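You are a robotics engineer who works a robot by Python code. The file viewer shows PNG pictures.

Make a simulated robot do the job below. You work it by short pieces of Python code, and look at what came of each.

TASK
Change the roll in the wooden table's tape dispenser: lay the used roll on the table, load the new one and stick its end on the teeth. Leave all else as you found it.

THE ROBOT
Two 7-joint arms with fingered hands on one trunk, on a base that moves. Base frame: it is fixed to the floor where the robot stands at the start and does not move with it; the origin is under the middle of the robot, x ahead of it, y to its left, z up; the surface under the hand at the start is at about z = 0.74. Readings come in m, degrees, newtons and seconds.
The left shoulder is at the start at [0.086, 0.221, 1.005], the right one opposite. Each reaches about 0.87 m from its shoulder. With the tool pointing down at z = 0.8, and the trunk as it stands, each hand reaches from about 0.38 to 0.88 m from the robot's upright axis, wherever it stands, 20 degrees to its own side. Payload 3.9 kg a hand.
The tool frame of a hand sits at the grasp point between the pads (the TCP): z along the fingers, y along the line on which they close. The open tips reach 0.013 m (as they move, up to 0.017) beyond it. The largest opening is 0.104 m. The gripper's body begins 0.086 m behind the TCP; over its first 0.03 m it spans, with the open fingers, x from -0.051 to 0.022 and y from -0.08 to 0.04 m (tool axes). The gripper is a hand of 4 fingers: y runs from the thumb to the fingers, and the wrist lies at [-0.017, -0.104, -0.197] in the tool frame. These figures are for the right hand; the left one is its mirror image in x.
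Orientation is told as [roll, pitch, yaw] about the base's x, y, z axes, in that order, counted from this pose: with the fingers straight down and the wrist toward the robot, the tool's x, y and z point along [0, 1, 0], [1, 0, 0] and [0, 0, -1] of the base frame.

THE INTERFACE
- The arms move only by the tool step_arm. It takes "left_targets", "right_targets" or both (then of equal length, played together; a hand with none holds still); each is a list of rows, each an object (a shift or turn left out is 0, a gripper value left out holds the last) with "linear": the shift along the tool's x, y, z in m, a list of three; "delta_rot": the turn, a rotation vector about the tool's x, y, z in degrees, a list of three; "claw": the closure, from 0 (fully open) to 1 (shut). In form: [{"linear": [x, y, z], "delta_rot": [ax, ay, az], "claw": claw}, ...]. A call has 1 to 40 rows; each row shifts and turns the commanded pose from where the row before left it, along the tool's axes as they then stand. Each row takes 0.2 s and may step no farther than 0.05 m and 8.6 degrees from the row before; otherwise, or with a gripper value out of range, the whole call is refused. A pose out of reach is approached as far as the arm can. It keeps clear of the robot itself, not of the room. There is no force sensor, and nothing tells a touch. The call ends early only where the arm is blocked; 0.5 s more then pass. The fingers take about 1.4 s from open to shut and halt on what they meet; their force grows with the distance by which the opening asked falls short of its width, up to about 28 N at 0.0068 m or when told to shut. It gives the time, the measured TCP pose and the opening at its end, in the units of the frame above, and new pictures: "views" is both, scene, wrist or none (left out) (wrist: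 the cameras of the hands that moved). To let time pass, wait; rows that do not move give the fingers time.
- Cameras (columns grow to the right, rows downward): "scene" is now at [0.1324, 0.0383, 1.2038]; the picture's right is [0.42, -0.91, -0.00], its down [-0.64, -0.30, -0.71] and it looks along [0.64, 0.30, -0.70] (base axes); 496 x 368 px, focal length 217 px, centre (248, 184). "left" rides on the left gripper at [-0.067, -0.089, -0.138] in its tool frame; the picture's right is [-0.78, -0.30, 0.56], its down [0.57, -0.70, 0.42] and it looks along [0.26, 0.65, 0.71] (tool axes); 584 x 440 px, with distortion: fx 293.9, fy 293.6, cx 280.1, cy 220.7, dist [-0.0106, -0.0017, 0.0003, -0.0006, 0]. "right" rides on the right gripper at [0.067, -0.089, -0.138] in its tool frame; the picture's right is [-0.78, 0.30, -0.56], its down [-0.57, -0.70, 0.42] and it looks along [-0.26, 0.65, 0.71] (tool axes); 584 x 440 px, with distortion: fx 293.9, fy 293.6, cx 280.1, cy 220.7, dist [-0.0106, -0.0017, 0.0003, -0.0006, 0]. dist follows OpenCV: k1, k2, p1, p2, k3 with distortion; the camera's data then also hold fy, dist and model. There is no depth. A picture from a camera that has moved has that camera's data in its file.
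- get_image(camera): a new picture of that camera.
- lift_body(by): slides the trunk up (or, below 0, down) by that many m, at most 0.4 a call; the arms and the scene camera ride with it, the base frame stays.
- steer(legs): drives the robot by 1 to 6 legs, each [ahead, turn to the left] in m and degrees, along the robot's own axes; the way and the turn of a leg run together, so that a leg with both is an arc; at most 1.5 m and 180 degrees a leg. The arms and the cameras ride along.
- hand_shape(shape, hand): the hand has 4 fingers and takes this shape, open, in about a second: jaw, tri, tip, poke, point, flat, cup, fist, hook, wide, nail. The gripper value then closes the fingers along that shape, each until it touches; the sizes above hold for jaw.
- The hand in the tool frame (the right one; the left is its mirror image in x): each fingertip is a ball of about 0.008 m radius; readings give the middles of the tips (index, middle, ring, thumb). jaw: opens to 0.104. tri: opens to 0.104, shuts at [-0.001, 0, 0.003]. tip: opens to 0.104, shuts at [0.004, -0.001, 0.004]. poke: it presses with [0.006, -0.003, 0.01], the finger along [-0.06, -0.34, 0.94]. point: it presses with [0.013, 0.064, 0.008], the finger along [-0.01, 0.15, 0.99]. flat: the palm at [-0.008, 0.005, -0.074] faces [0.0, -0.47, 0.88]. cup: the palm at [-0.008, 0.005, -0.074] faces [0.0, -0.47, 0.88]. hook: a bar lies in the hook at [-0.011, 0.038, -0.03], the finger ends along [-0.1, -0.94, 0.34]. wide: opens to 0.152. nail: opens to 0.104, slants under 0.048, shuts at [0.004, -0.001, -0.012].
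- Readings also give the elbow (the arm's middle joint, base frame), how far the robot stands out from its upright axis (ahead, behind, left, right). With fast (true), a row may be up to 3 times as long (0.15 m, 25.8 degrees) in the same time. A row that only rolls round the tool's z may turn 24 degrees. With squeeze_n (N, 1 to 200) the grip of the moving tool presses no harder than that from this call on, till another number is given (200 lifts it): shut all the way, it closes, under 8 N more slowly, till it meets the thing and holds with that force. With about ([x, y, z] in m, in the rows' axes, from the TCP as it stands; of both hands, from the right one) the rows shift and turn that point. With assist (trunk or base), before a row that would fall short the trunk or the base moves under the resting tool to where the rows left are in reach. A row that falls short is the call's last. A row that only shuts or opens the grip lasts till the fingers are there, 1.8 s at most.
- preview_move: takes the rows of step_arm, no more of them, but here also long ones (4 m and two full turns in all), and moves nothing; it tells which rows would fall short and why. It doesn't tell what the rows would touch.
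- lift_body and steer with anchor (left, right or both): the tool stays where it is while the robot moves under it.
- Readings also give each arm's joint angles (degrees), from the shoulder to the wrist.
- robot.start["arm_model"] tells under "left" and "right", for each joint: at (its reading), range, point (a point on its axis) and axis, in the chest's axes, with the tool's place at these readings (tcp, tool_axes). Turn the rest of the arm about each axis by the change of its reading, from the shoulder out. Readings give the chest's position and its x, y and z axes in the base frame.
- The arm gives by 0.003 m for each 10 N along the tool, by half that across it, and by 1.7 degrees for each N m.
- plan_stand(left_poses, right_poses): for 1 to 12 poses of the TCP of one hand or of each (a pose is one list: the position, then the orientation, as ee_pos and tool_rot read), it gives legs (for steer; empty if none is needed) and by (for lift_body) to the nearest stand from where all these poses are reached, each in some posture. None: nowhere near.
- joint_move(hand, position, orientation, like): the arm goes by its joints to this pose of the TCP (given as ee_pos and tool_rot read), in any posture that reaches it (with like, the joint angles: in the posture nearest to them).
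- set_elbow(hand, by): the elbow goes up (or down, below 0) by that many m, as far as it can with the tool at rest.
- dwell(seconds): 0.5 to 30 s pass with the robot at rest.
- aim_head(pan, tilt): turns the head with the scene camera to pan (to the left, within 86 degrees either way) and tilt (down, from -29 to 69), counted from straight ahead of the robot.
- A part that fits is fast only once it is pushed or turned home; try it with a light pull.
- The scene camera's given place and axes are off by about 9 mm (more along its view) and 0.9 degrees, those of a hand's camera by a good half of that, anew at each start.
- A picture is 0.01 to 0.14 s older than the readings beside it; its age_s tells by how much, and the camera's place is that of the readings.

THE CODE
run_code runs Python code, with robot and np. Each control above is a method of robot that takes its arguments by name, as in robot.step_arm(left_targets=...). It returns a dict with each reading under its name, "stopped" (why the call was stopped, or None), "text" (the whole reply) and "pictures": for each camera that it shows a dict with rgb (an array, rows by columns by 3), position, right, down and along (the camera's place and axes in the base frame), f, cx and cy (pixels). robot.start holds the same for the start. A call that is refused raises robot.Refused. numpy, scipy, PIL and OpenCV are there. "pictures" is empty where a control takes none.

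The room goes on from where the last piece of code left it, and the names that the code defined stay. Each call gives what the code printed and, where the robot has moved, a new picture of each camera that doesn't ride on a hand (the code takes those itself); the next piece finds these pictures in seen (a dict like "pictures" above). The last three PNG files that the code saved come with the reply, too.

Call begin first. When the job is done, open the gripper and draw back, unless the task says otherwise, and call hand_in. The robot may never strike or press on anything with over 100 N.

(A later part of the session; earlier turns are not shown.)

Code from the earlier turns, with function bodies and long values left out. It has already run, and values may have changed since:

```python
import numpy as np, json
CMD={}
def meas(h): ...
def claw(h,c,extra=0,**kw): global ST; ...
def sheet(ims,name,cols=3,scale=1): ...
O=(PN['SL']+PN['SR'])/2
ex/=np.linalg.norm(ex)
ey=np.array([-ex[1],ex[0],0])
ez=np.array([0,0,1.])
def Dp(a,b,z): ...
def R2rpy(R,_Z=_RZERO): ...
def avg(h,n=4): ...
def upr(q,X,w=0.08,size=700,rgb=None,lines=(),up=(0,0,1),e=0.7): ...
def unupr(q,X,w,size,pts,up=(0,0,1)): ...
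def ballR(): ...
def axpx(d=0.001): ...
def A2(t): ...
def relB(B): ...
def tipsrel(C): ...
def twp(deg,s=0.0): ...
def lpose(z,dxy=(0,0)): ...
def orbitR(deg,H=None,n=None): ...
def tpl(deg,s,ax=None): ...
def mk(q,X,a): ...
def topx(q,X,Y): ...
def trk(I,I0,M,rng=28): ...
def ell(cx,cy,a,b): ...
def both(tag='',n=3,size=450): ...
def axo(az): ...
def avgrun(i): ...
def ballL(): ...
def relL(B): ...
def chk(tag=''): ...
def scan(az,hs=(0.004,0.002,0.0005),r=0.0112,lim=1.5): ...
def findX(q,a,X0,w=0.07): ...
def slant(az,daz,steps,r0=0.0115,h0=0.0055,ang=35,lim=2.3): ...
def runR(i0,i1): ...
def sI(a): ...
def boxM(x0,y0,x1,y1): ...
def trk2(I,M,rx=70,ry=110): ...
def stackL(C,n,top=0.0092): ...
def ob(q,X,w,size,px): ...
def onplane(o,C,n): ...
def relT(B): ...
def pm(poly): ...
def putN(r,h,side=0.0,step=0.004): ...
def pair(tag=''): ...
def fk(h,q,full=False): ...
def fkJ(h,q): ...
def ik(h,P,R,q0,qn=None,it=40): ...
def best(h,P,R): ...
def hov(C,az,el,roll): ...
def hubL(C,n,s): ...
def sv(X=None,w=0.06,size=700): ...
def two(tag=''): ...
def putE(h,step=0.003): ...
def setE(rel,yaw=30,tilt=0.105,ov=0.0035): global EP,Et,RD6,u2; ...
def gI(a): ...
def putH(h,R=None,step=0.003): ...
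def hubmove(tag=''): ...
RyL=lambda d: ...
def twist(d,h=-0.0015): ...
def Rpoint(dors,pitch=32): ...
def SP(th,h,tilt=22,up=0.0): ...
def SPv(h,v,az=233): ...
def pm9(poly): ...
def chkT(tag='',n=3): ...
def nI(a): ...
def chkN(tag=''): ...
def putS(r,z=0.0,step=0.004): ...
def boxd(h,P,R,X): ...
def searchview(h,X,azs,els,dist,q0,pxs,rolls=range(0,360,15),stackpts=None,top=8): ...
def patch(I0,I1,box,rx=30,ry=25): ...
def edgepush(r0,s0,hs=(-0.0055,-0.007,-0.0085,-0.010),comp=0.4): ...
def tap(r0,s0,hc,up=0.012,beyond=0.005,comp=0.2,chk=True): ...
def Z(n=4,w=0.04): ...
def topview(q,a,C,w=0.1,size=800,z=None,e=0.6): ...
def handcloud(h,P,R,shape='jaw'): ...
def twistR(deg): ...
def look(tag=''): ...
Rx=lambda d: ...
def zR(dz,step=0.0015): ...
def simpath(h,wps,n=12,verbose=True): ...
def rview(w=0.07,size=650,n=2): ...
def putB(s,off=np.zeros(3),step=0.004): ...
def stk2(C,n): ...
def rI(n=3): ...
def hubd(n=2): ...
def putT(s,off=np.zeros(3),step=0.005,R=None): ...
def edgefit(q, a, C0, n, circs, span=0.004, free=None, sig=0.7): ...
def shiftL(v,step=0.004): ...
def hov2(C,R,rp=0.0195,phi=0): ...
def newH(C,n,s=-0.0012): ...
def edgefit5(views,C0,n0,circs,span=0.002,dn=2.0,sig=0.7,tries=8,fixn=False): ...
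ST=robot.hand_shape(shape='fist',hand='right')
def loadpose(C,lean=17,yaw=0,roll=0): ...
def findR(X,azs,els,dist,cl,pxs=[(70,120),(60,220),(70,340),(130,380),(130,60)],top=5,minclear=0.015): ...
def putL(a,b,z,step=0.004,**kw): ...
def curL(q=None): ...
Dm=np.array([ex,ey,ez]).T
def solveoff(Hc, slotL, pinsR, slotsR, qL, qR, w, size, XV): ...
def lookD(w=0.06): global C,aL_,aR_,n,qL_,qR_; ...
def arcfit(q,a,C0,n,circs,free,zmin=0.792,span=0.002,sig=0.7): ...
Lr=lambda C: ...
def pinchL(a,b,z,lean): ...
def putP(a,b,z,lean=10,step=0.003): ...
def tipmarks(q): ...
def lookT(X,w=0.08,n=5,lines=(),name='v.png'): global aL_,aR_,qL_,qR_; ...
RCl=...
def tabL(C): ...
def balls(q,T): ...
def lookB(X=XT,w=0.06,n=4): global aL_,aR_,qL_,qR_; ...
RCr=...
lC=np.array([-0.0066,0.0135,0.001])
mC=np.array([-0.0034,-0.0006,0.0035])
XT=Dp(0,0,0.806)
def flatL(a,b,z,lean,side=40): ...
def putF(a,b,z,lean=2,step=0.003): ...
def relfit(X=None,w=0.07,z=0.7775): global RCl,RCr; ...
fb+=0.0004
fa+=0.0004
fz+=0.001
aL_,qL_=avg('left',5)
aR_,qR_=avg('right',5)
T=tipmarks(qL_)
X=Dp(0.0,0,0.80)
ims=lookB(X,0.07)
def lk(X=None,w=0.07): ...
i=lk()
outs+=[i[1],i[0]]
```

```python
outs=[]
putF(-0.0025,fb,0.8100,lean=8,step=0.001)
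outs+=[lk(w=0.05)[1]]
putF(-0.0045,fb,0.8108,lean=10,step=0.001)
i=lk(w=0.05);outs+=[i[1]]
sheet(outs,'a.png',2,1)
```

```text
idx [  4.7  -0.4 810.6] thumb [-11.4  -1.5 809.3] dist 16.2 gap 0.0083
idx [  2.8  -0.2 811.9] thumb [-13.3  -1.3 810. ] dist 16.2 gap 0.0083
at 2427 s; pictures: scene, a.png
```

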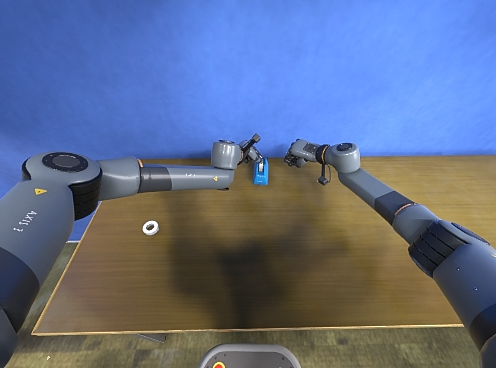

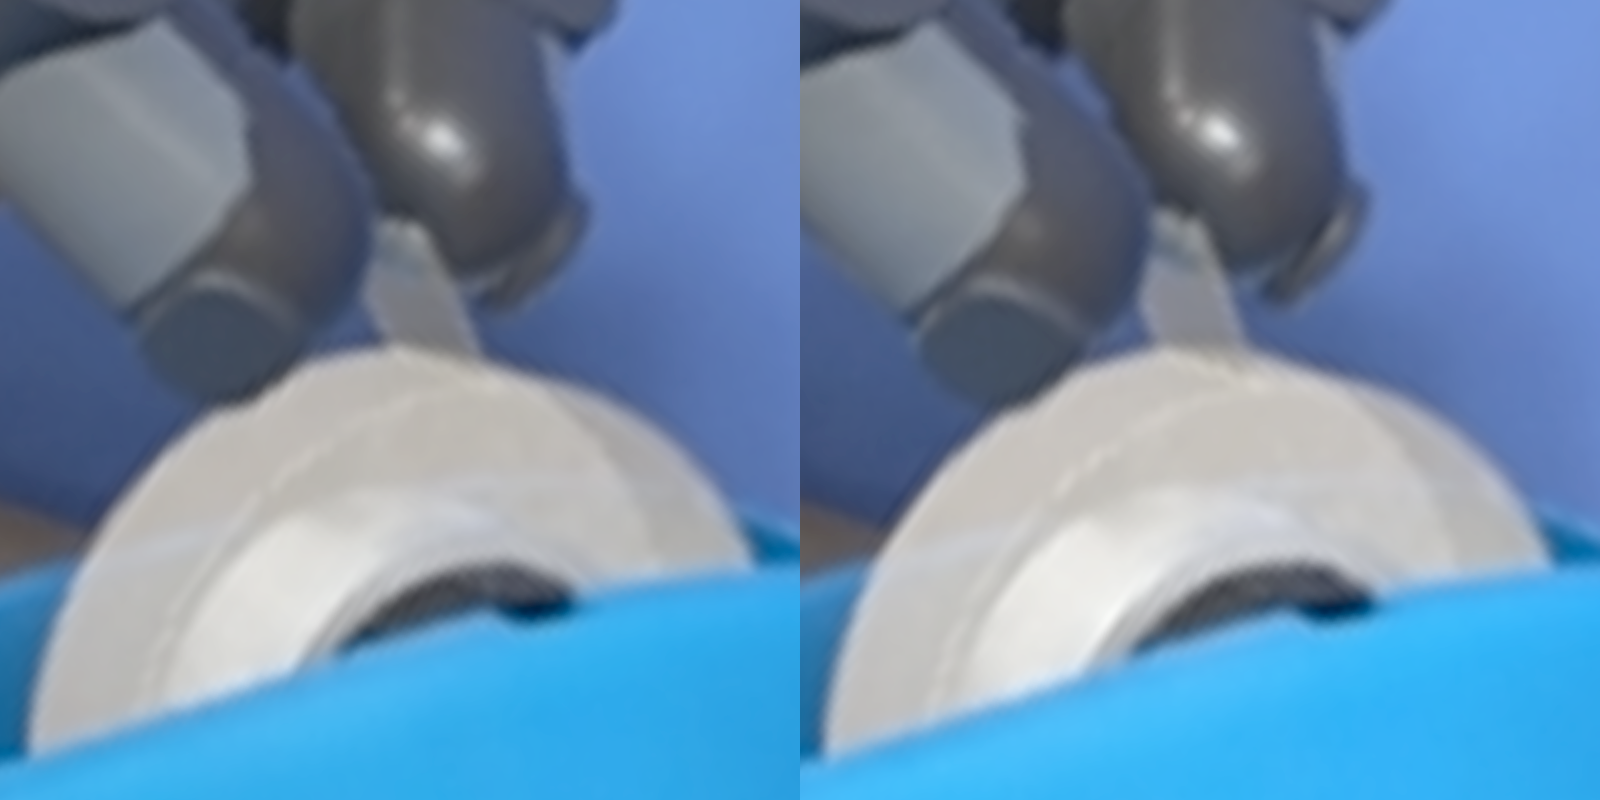

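```python
X=Dp(0,0,0.80)
a_,q_=avg('right',8)
def Dc(p): return np.array([(p[:2]-np.array(O)[:2])@ex[:2],(p[:2]-np.array(O)[:2])@ey[:2],p[2]])
L=[]
for s in (-1,1):
    L.append(([Dp(RCr[0]+0.0242*np.sin(t),RCr[1]+s*0.00625,RCr[2]+0.0242*np.cos(t)) for t in np.linspace(-1.5,1.5,40)],'red' if s<0 else 'green'))
sheet([upr(q_,X,0.04,900,a_,(),e=0.8),upr(q_,X,0.04,900,a_,L,e=0.8)],'a.png',2)
print(RCr,RCl)
```

```text
[ 0.8643 -0.0386  0.7778] [ 0.863  -0.0405  0.7775]
at 2427 s; pictures: a.png
```

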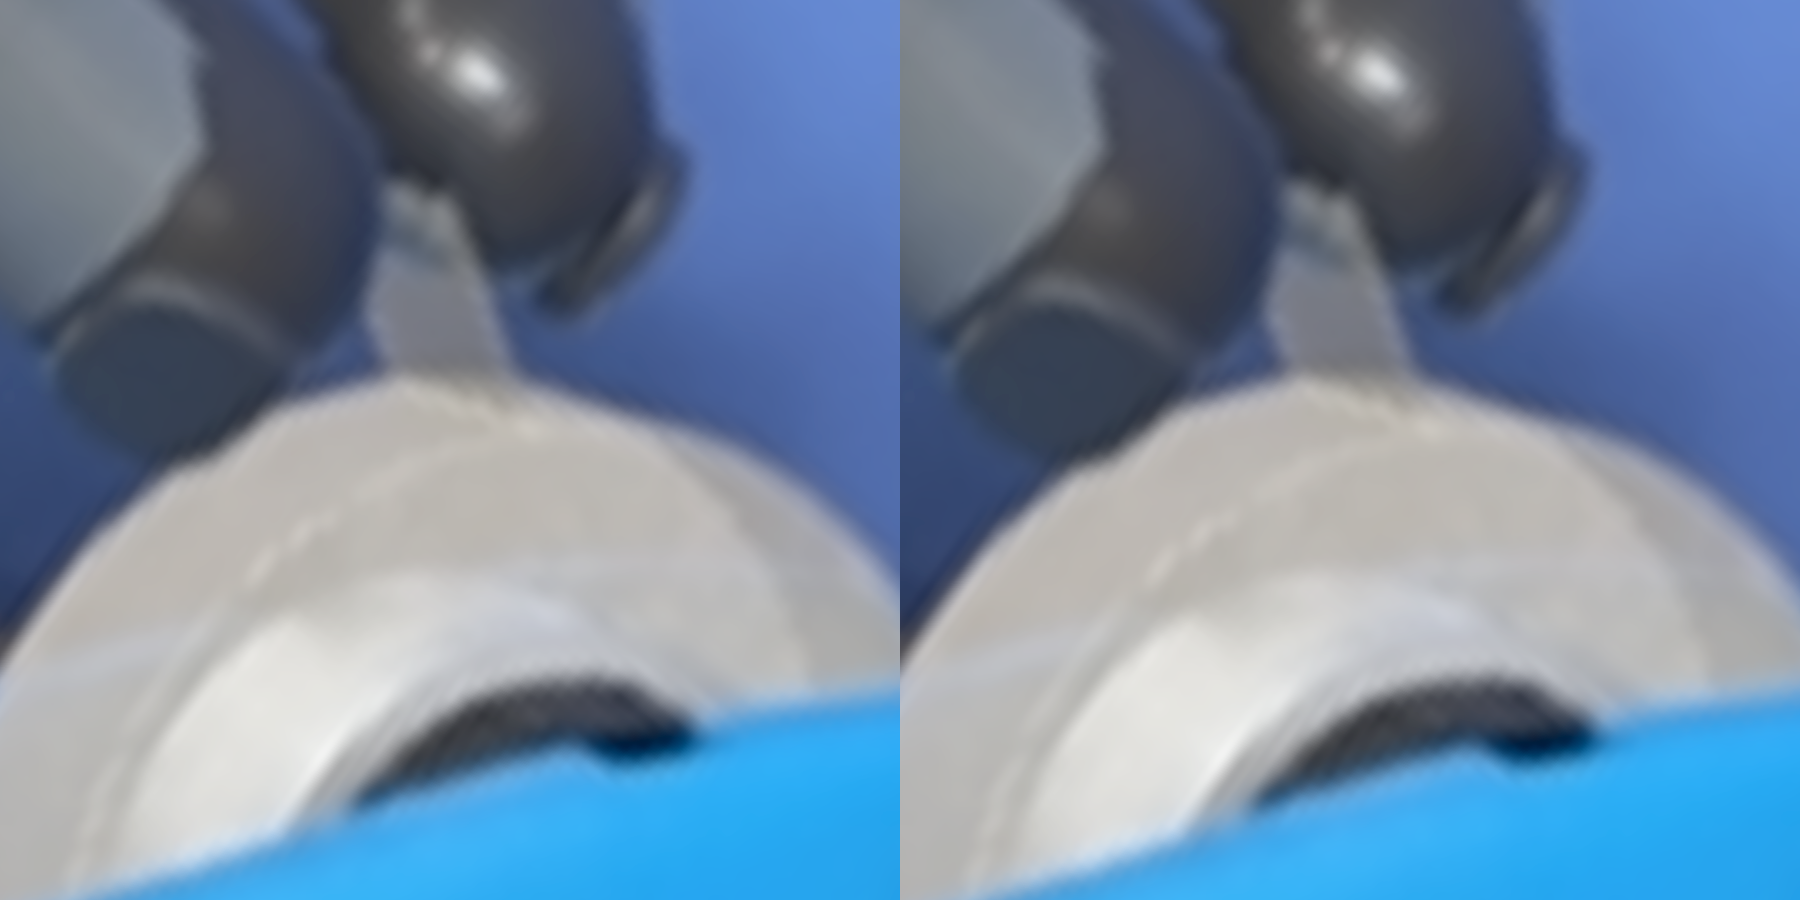

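```python
uv=unupr(q_,X,0.04,900,[(532,418),(447,195),(400,378)])
for k,u in enumerate(uv):
    s=-1 if k<2 else 1
    p=onplane((q_,u[0],u[1]),RCr+s*0.00625*ey,ey)-RCr
    print(np.round([p@ex*1000,p@ey*1000,p[2]*1000],1),round(np.hypot(p@ex,p[2])*1000,1),round(np.degrees(np.arctan2(p@ex,p[2])),1))
T=tipmarks(qL_)
for t in T+[(T[0]+T[1])/2]:
    p=t-RCl;print(np.round([p@ex*1000,p@ey*1000,p[2]*1000],1),round(np.hypot(p@ex,p[2])*1000,1),round(np.degrees(np.arctan2(p@ex,p[2])),1))
L=[]
for s in (-1,1):
    L.append(([RCr+ex*0.0242*np.sin(t)+ey*s*0.00625+ez*0.0242*np.cos(t) for t in np.linspace(-1.5,1.5,40)],'red' if s<0 else 'green'))
off=RCr-RCl
sheet([upr(q_,X,0.05,900,a_,L+balls(q_,[t+off for t in T]),e=0.8)],'a.png',1)
```

```text
[-0.8 -6.2 24.4] 24.4 -2.0
[-5.3 -6.3 34.7] 35.1 -8.6
[ 0.3  6.3 23.9] 23.9 0.7
[ 2.   0.5 34.4] 34.4 3.3
[-14.1  -0.6  32.5] 35.5 -23.4
[-6.1 -0.  33.5] 34.0 -10.3
at 2427 s; pictures: a.png
```

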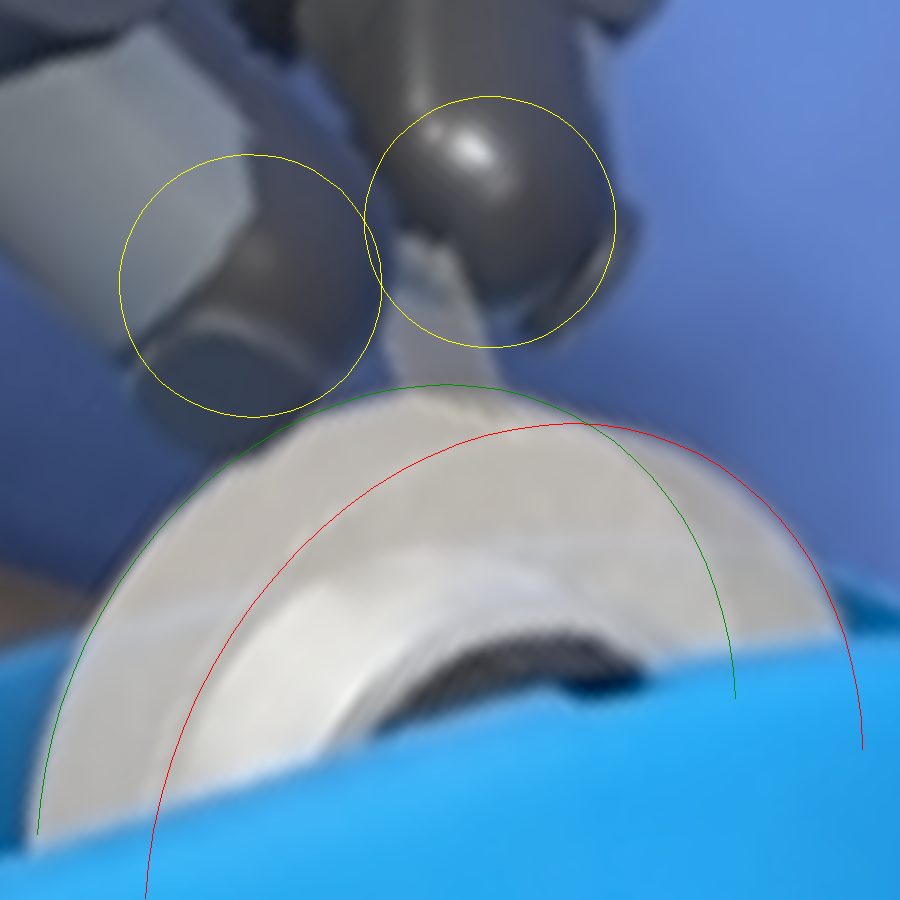

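```python
outs=[]
putF(-0.0040,fb,0.8118,lean=10,step=0.001)
outs+=[lk(w=0.05)[1]]
claw('left',0.92,2)
i=lk(w=0.05);outs+=[i[1]]
sheet(outs,'a.png',2,1)
```

```text
idx [  3.5  -0.4 812.1] thumb [-12.1  -0.2 809.8] dist 15.8 gap 0.0023
left gap 0.0091 tips [[-0.0082, 0.0108, 0.0034], [0.0107, -0.0025, -0.0463], [0.0302, -0.0073, -0.0541], [-0.0002, -0.0135, 0.0029]] None
idx [  7.7   0.7 813.2] thumb [-17.5  -2.8 810.2] dist 25.6 gap 0.0091
at 2430 s; pictures: scene, a.png
```

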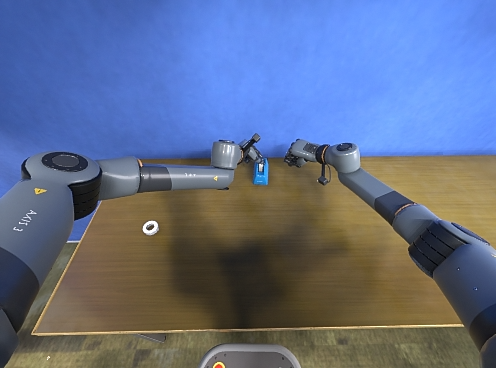

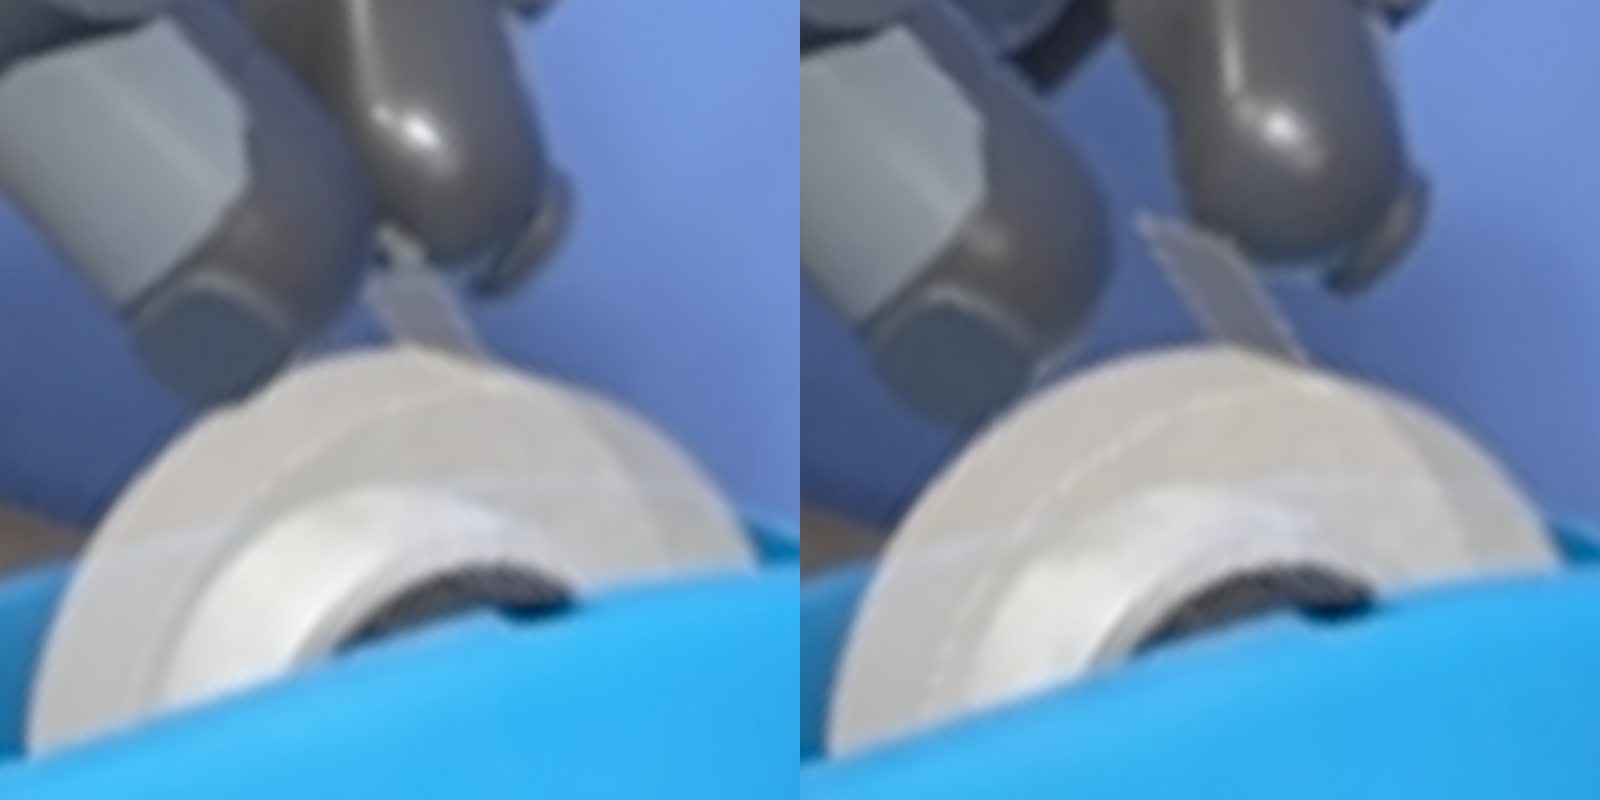

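```python
def tabm(q,X,w,size,root,tip):
    uv=unupr(q,X,w,size,[root,tip]);o=[]
    for u in uv:
        p=onplane((q,u[0],u[1]),RCr-0.00625*ey,ey)-RCr;o.append(np.array([p@ex,p[2]])*1000)
    d=o[1]-o[0];ph=np.degrees(np.arctan2(*o[0]));ln=np.degrees(np.arctan2(*d))
    print('root',o[0].round(1),'r',np.linalg.norm(o[0]).round(1),'ang',round(ph,1),'tip',o[1].round(1),'len',np.linalg.norm(d).round(1),'dir',round(ln,1),'off radial',round(ph-ln,1))
    return o
def tipsrel():
    P,R=meas('left');o=[]
    for i in (0,3):
        p=P+R@np.array(ST['left_fingertips'][i])-RCl;o.append(np.array([p@ex,p@ey,p[2]])*1000)
    print('idx',o[0].round(1),'r %.1f ang %.1f'%(np.hypot(o[0][0],o[0][2]),np.degrees(np.arctan2(o[0][0],o[0][2]))),'thumb',o[1].round(1),'r %.1f ang %.1f'%(np.hypot(o[1][0],o[1][2]),np.degrees(np.arctan2(o[1][0],o[1][2]))),'d %.1f'%np.linalg.norm(o[0]-o[1]),'gap',ST['left_finger_gap'],'err',((P-CMD['left'][0])*1000).round(1),ST['left_fingertips'][0],ST['left_fingertips'][3])
    return o
X=Dp(0,0,0.80)
a_,q_=avg('right',8)
tabm(q_,X,0.05,800,(518,378),(440,245))
tipsrel()
al,ql=avg('left',6)
T=tipmarks(ql)
sheet([upr(q_,X,0.05,900,a_,balls(q_,[t+RCr-RCl for t in T]),e=0.8),upr(ql,X,0.05,900,al,balls(ql,T),e=0.7)],'a.png',2)
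```

```text
root [ 3.6 23.8] r 24.1 ang 8.7 tip [-2.2 32.8] len 10.7 dir -33.2 off radial 41.8
idx [ 6.8  2.8 35.5] r 36.1 ang 10.9 thumb [-18.4  -0.7  32.6] r 37.4 ang -29.4 d 25.6 gap 0.0091 err [-0.3  2.5 -1.1] [-0.0082, 0.0108, 0.0034] [-0.0002, -0.0135, 0.0029]
at 2430 s; pictures: a.png
```

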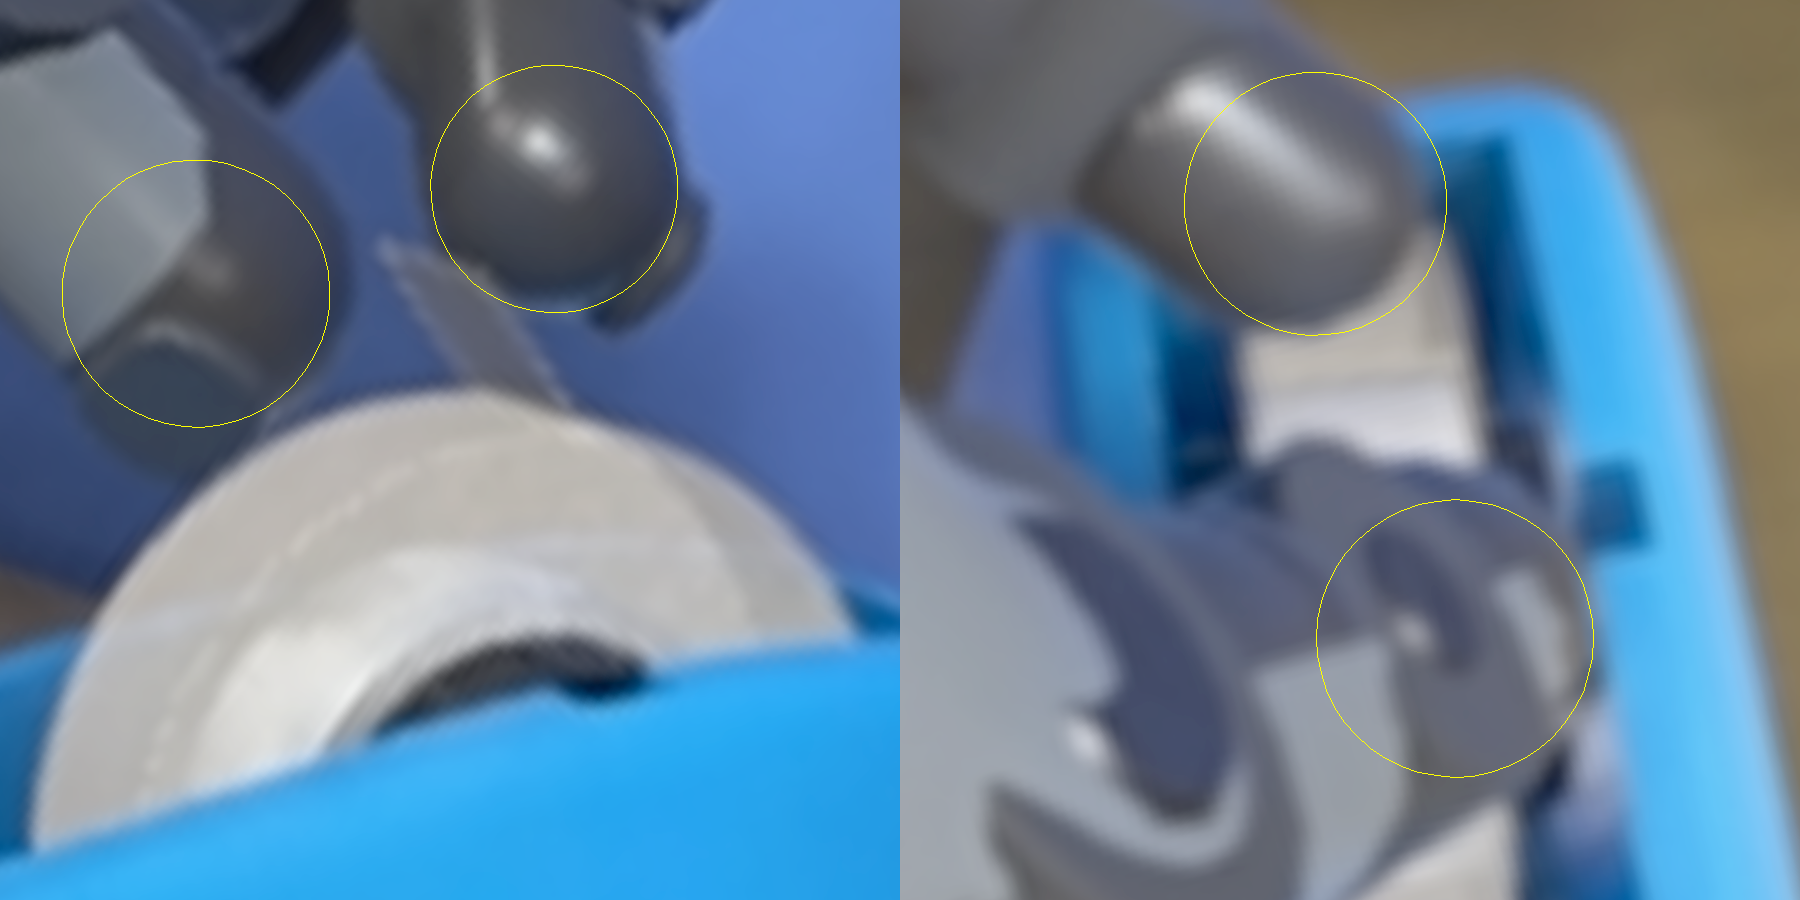

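```python
fb=-0.0030
putF(-0.002,fb,0.8125,lean=4,step=0.002);tipsrel()
putF(0.0005,fb,0.8125,lean=-2,step=0.002);tipsrel()
putF(0.0022,fb,0.8120,lean=-7,step=0.002);tipsrel()
outs=[lk(w=0.05)[1]]
putF(0.0022,fb,0.8105,lean=-7,step=0.001);tipsrel()
outs+=[lk(w=0.05)[1]]
sheet(outs,'a.png',2,1)
```

```text
idx [10.6  1.  35.2] r 36.8 ang 16.7 thumb [-14.8  -2.5  34.7] r 37.7 ang -23.1 d 25.6 gap 0.009 err [ 1.2  2.1 -0.9] [-0.0082, 0.0108, 0.0034] [-0.0002, -0.0135, 0.0029]
idx [12.1  1.  33. ] r 35.1 ang 20.1 thumb [-13.2  -2.5  35.2] r 37.6 ang -20.5 d 25.6 gap 0.009 err [ 0.2  2.1 -1.8] [-0.0082, 0.0108, 0.0034] [-0.0002, -0.0135, 0.0029]
idx [13.2  0.5 30.6] r 33.3 ang 23.3 thumb [-11.8  -2.9  35. ] r 36.9 ang -18.6 d 25.6 gap 0.009 err [-0.4  1.7 -2.6] [-0.0082, 0.0108, 0.0034] [-0.0002, -0.0135, 0.0029]
idx [ 14.2  -1.3 809.6] thumb [-10.8  -4.8 814. ] dist 25.6 gap 0.009
idx [15.8  0.9 30.2] r 34.1 ang 27.6 thumb [-9.2 -2.6 34.5] r 35.7 ang -14.9 d 25.6 gap 0.009 err [ 2.2  1.9 -1.5] [-0.0082, 0.0108, 0.0034] [-0.0002, -0.0135, 0.0029]
idx [ 15.   -1.5 808.7] thumb [-10.   -4.9 813.1] dist 25.6 gap 0.009
at 2433 s; pictures: scene, a.png
```

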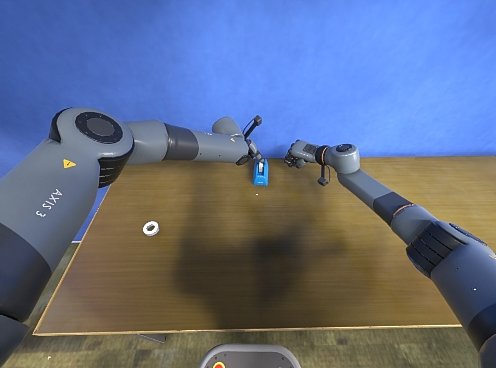

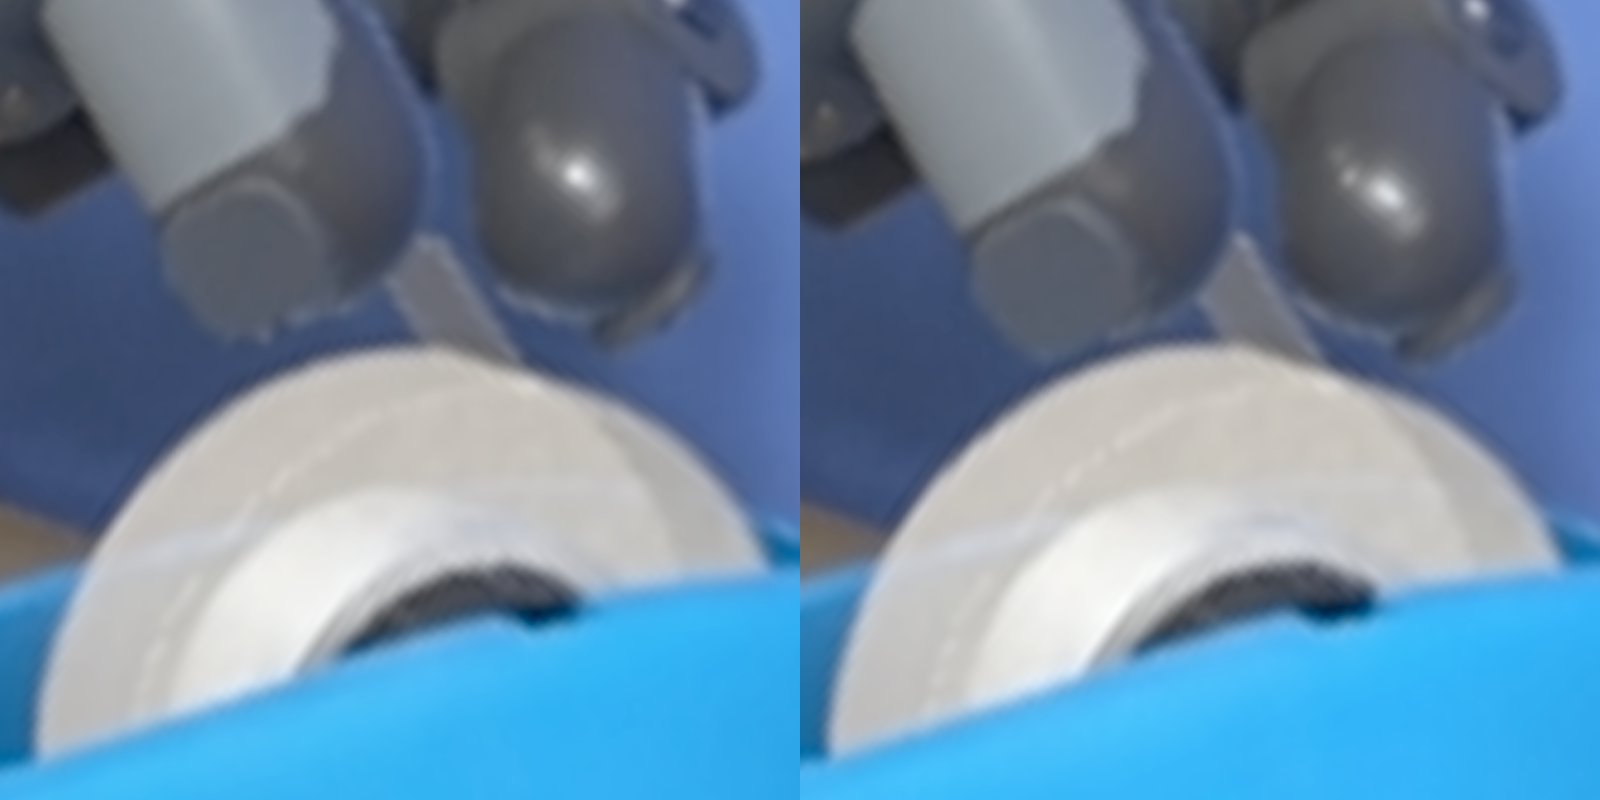

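```python
outs=[]
putF(0.0012,fb,0.8095,lean=-7,step=0.001);tipsrel()
outs+=[lk(w=0.05)[1]]
putF(0.0010,fb,0.8085,lean=-7,step=0.001);tipsrel()
outs+=[lk(w=0.05)[1]]
putF(0.0010,fb,0.8075,lean=-7,step=0.001);tipsrel()
i=lk(w=0.05);outs+=[i[1],i[0]]
sheet(outs,'a.png',2,0.85)
```

```text
idx [11.9  0.6 29.7] r 32.0 ang 21.8 thumb [-13.1  -2.9  34. ] r 36.5 ang -21.0 d 25.6 gap 0.009 err [-0.7  1.8 -1. ] [-0.0082, 0.0108, 0.0034] [-0.0002, -0.0135, 0.0029]
idx [ 13.   -1.3 807.8] thumb [-11.9  -4.8 812.2] dist 25.6 gap 0.009
idx [12.3  0.1 27.8] r 30.4 ang 23.8 thumb [-12.1  -2.6  33.6] r 35.8 ang -19.8 d 25.2 gap 0.0066 err [ 0.5  2.  -0.4] [-0.0076, 0.0105, 0.0051] [-0.0002, -0.0135, 0.0029]
idx [ 12.9  -2.1 805.1] thumb [-11.5  -4.8 811. ] dist 25.2 gap 0.0066
idx [12.6  0.7 28. ] r 30.7 ang 24.2 thumb [-12.2  -2.5  33.4] r 35.6 ang -20.1 d 25.6 gap 0.0081 err [0.4 2.1 0.4] [-0.0077, 0.0109, 0.0045] [-0.0002, -0.0135, 0.0029]
idx [ 13.2  -1.6 805.1] thumb [-11.6  -4.7 810.5] dist 25.6 gap 0.0081
at 2436 s; pictures: scene, a.png
```

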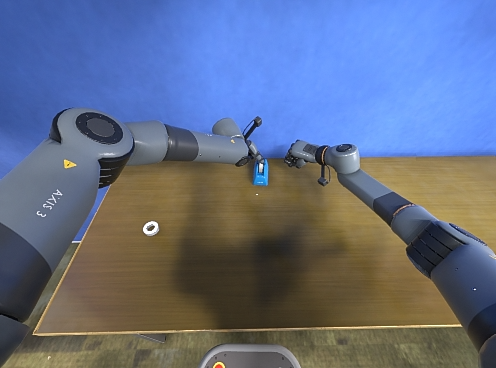

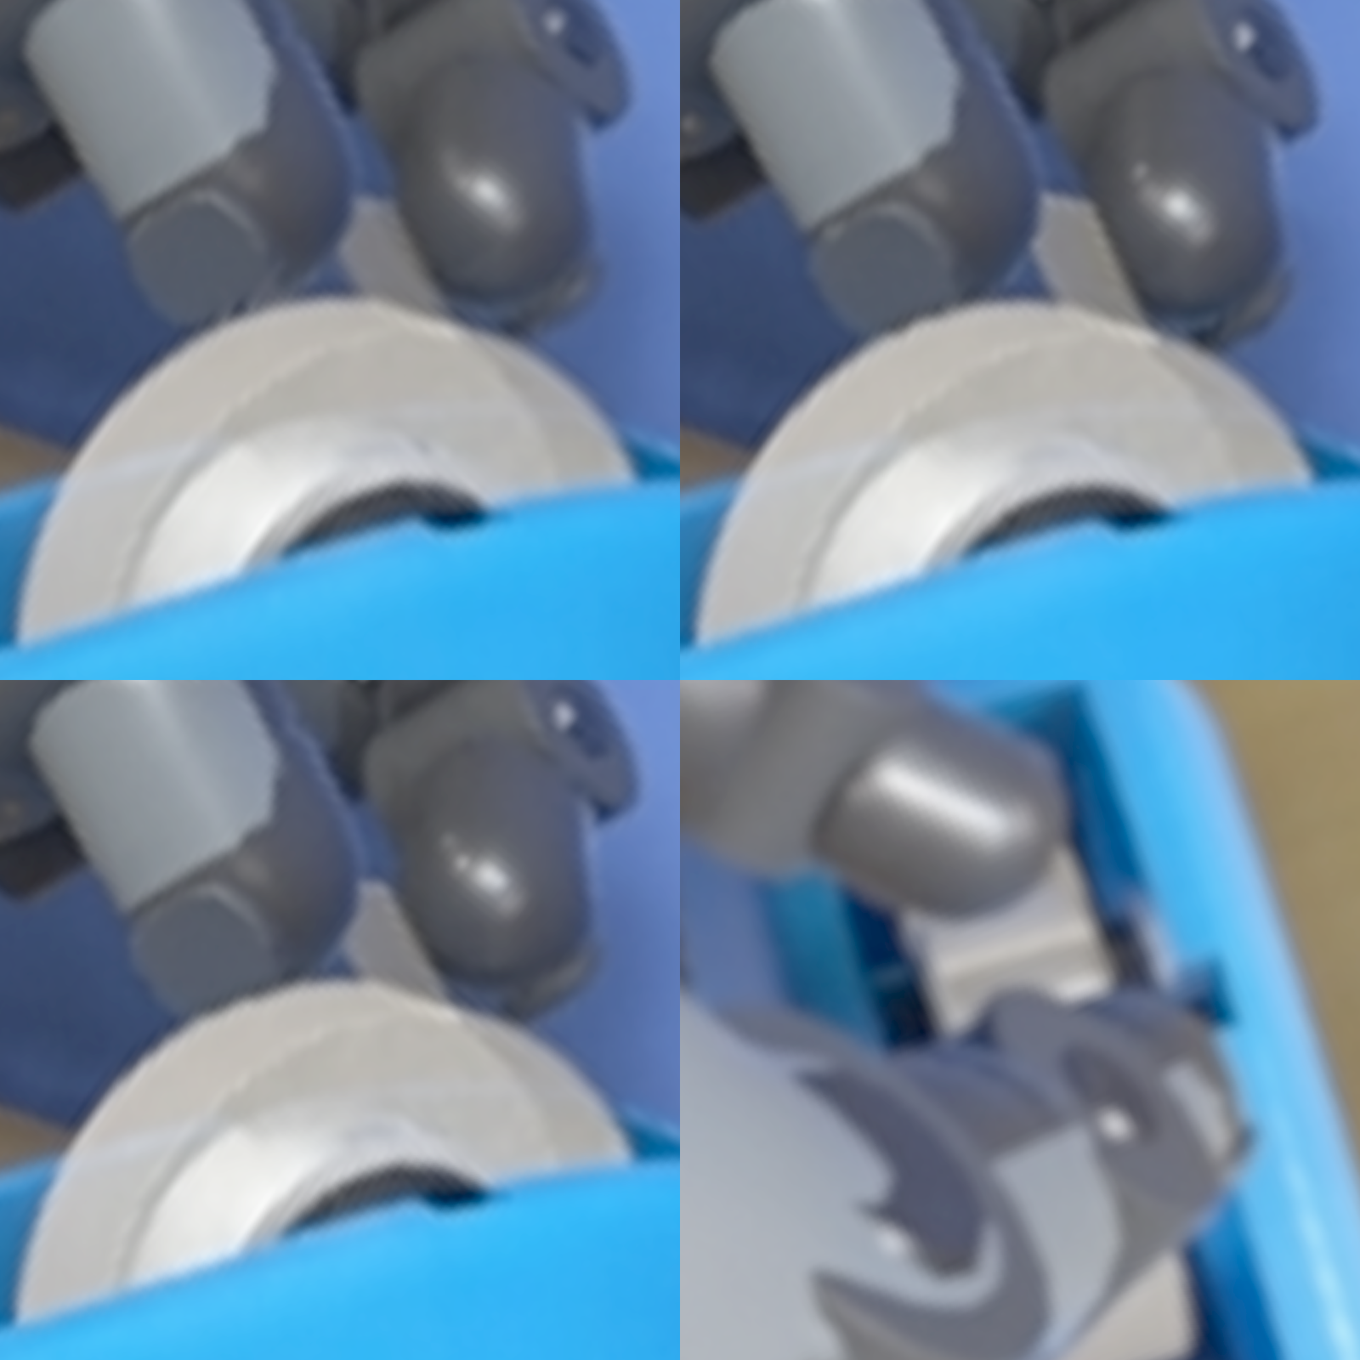

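```python
outs=[]
putF(0.0010,fb,0.8072,lean=-4,step=0.001);tipsrel()
putF(0.0009,fb,0.8066,lean=-1,step=0.001);tipsrel()
i=lk(w=0.05);outs+=[i[1],i[0]]
sheet(outs,'a.png',2,1)
```

```text
idx [12.4  0.6 27.3] r 30.0 ang 24.5 thumb [-12.6  -2.6  31.5] r 33.9 ang -21.8 d 25.6 gap 0.0081 err [ 0.1  2.  -0.7] [-0.0077, 0.0109, 0.0045] [-0.0002, -0.0135, 0.0029]
idx [12.9  0.8 27.1] r 30.0 ang 25.5 thumb [-12.3  -2.4  29.9] r 32.3 ang -22.4 d 25.6 gap 0.0075 err [ 0.7  2.2 -0.9] [-0.0077, 0.0109, 0.0045] [-0.0002, -0.0135, 0.0029]
idx [ 13.2  -1.7 805.3] thumb [-12.   -4.9 808.1] dist 25.6 gap 0.0075
at 2438 s; pictures: scene, a.png
```

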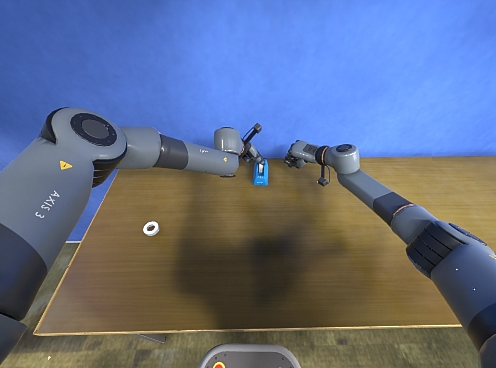

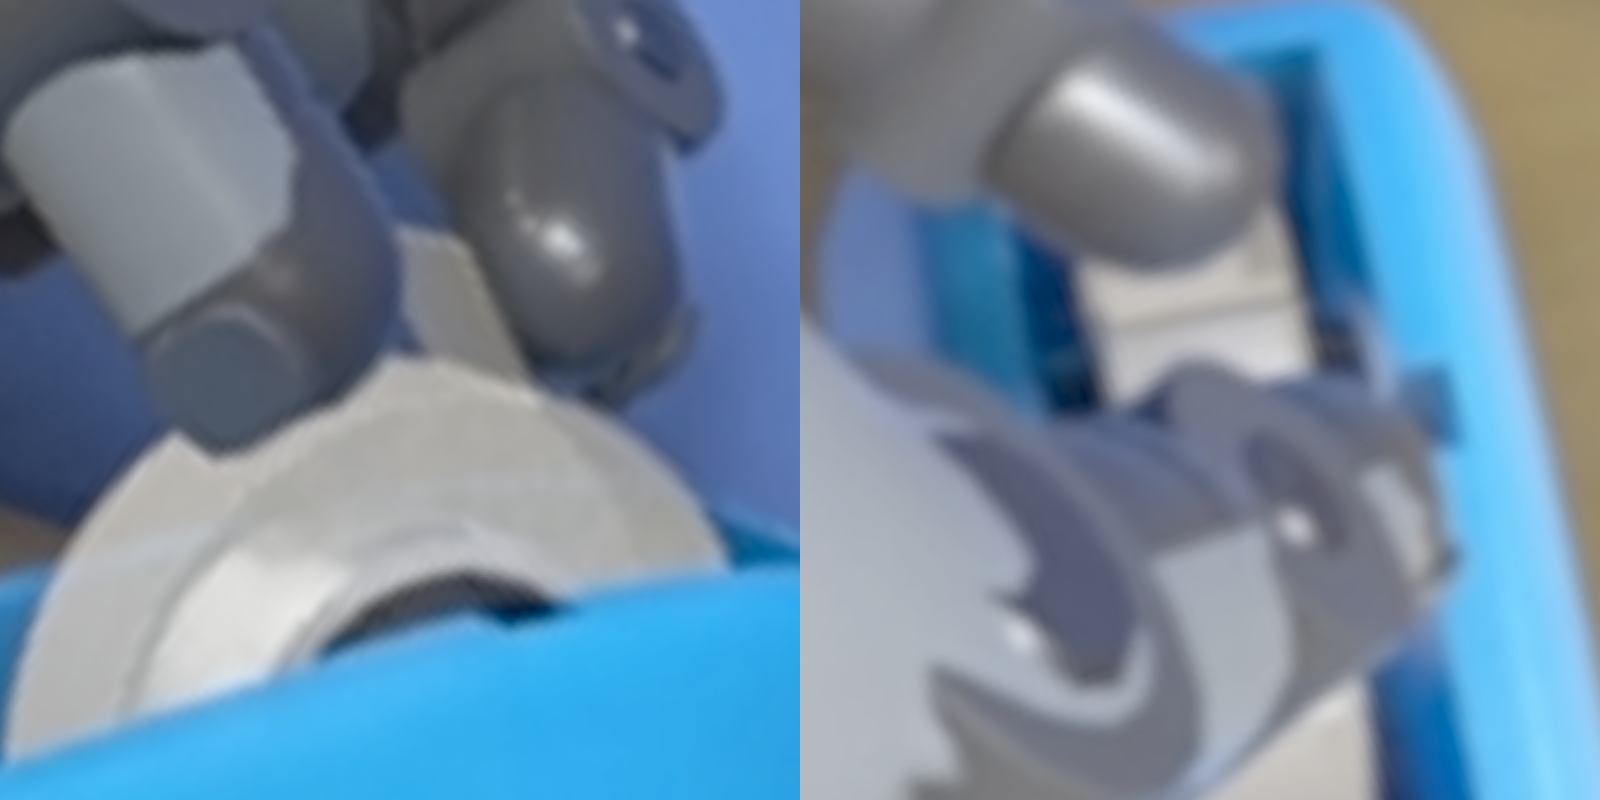

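```python
outs=[]
claw('left',1.0,3,squeeze_n=6);tipsrel()
i=lk(w=0.05);outs+=[i[1],i[0]]
sheet(outs,'a.png',2,1)
```

```text
left gap 0.0001 tips [[-0.0064, 0.0046, 0.0032], [0.0106, -0.0029, -0.0541], [0.0305, -0.007, -0.0607], [0.0009, -0.007, 0.0022]] None
idx [ 5.2 -0.8 29.8] r 30.2 ang 9.9 thumb [-8.5  0.4 29.1] r 30.3 ang -16.3 d 13.7 gap 0.0001 err [-0.8  1.4 -0. ] [-0.0064, 0.0046, 0.0032] [0.0009, -0.007, 0.0022]
idx [  6.3  -2.1 807.6] thumb [ -7.4  -0.9 807. ] dist 13.7 gap 0.0001
at 2440 s; pictures: scene, a.png
```

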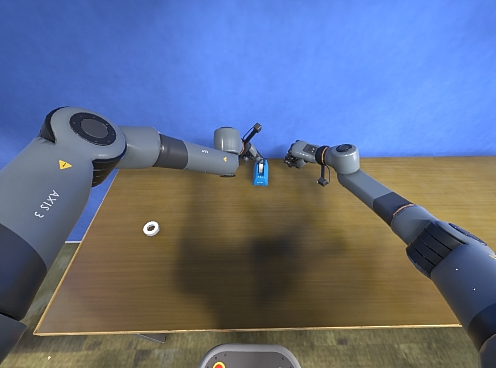

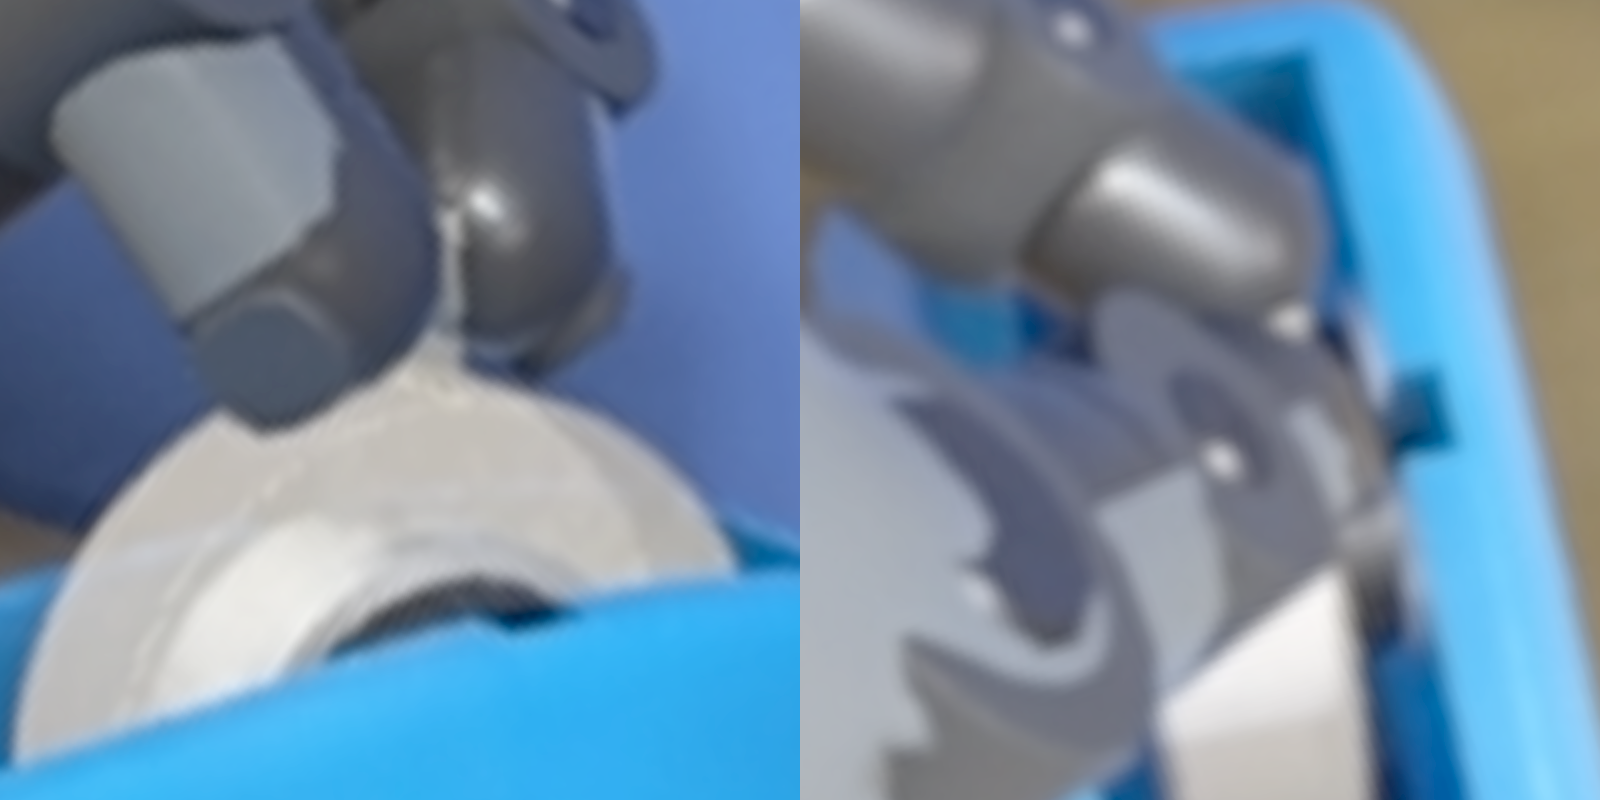

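```python
outs=[]
claw('left',1.0,1,squeeze_n=10);tipsrel()
putF(-0.001,fb,0.8083,lean=1,step=0.001);tipsrel()
outs+=[lk(w=0.06)[1]]
putF(-0.005,fb,0.8088,lean=4,step=0.001);tipsrel()
outs+=[lk(w=0.06)[1]]
sheet(outs,'a.png',2,1)
```

```text
left gap 0.0002 tips [[-0.0064, 0.0046, 0.0032], [0.0103, -0.0016, -0.0571], [0.0308, -0.0056, -0.0641], [0.0008, -0.0062, 0.0019]] None
idx [ 4.8 -1.  29.8] r 30.2 ang 9.2 thumb [-8.1  0.6 29.2] r 30.3 ang -15.6 d 13.0 gap 0.0002 err [-1.2  1.2 -0. ] [-0.0064, 0.0046, 0.0032] [0.0008, -0.0062, 0.0019]
idx [ 5.3 -1.3 31.1] r 31.5 ang 9.7 thumb [-7.6  0.3 30.1] r 31.1 ang -14.2 d 13.0 gap 0.0001 err [ 1.2  0.8 -0.6] [-0.0064, 0.0046, 0.0032] [0.0008, -0.0062, 0.0019]
idx [  5.2  -2.2 808.6] thumb [ -7.7  -0.7 807.6] dist 13.0 gap 0.0001
idx [ 0.4 -1.7 31.6] r 31.6 ang 0.7 thumb [-11.1  -0.8  30.6] r 32.6 ang -19.9 d 11.5 gap 0.0001 err [ 0.3  0.4 -0.9] [-0.0064, 0.0046, 0.0032] [-0.0006, -0.0053, 0.0019]
idx [  1.3  -2.8 809.4] thumb [-10.2  -1.8 808.4] dist 11.5 gap 0.0001
at 2443 s; pictures: scene, a.png
```

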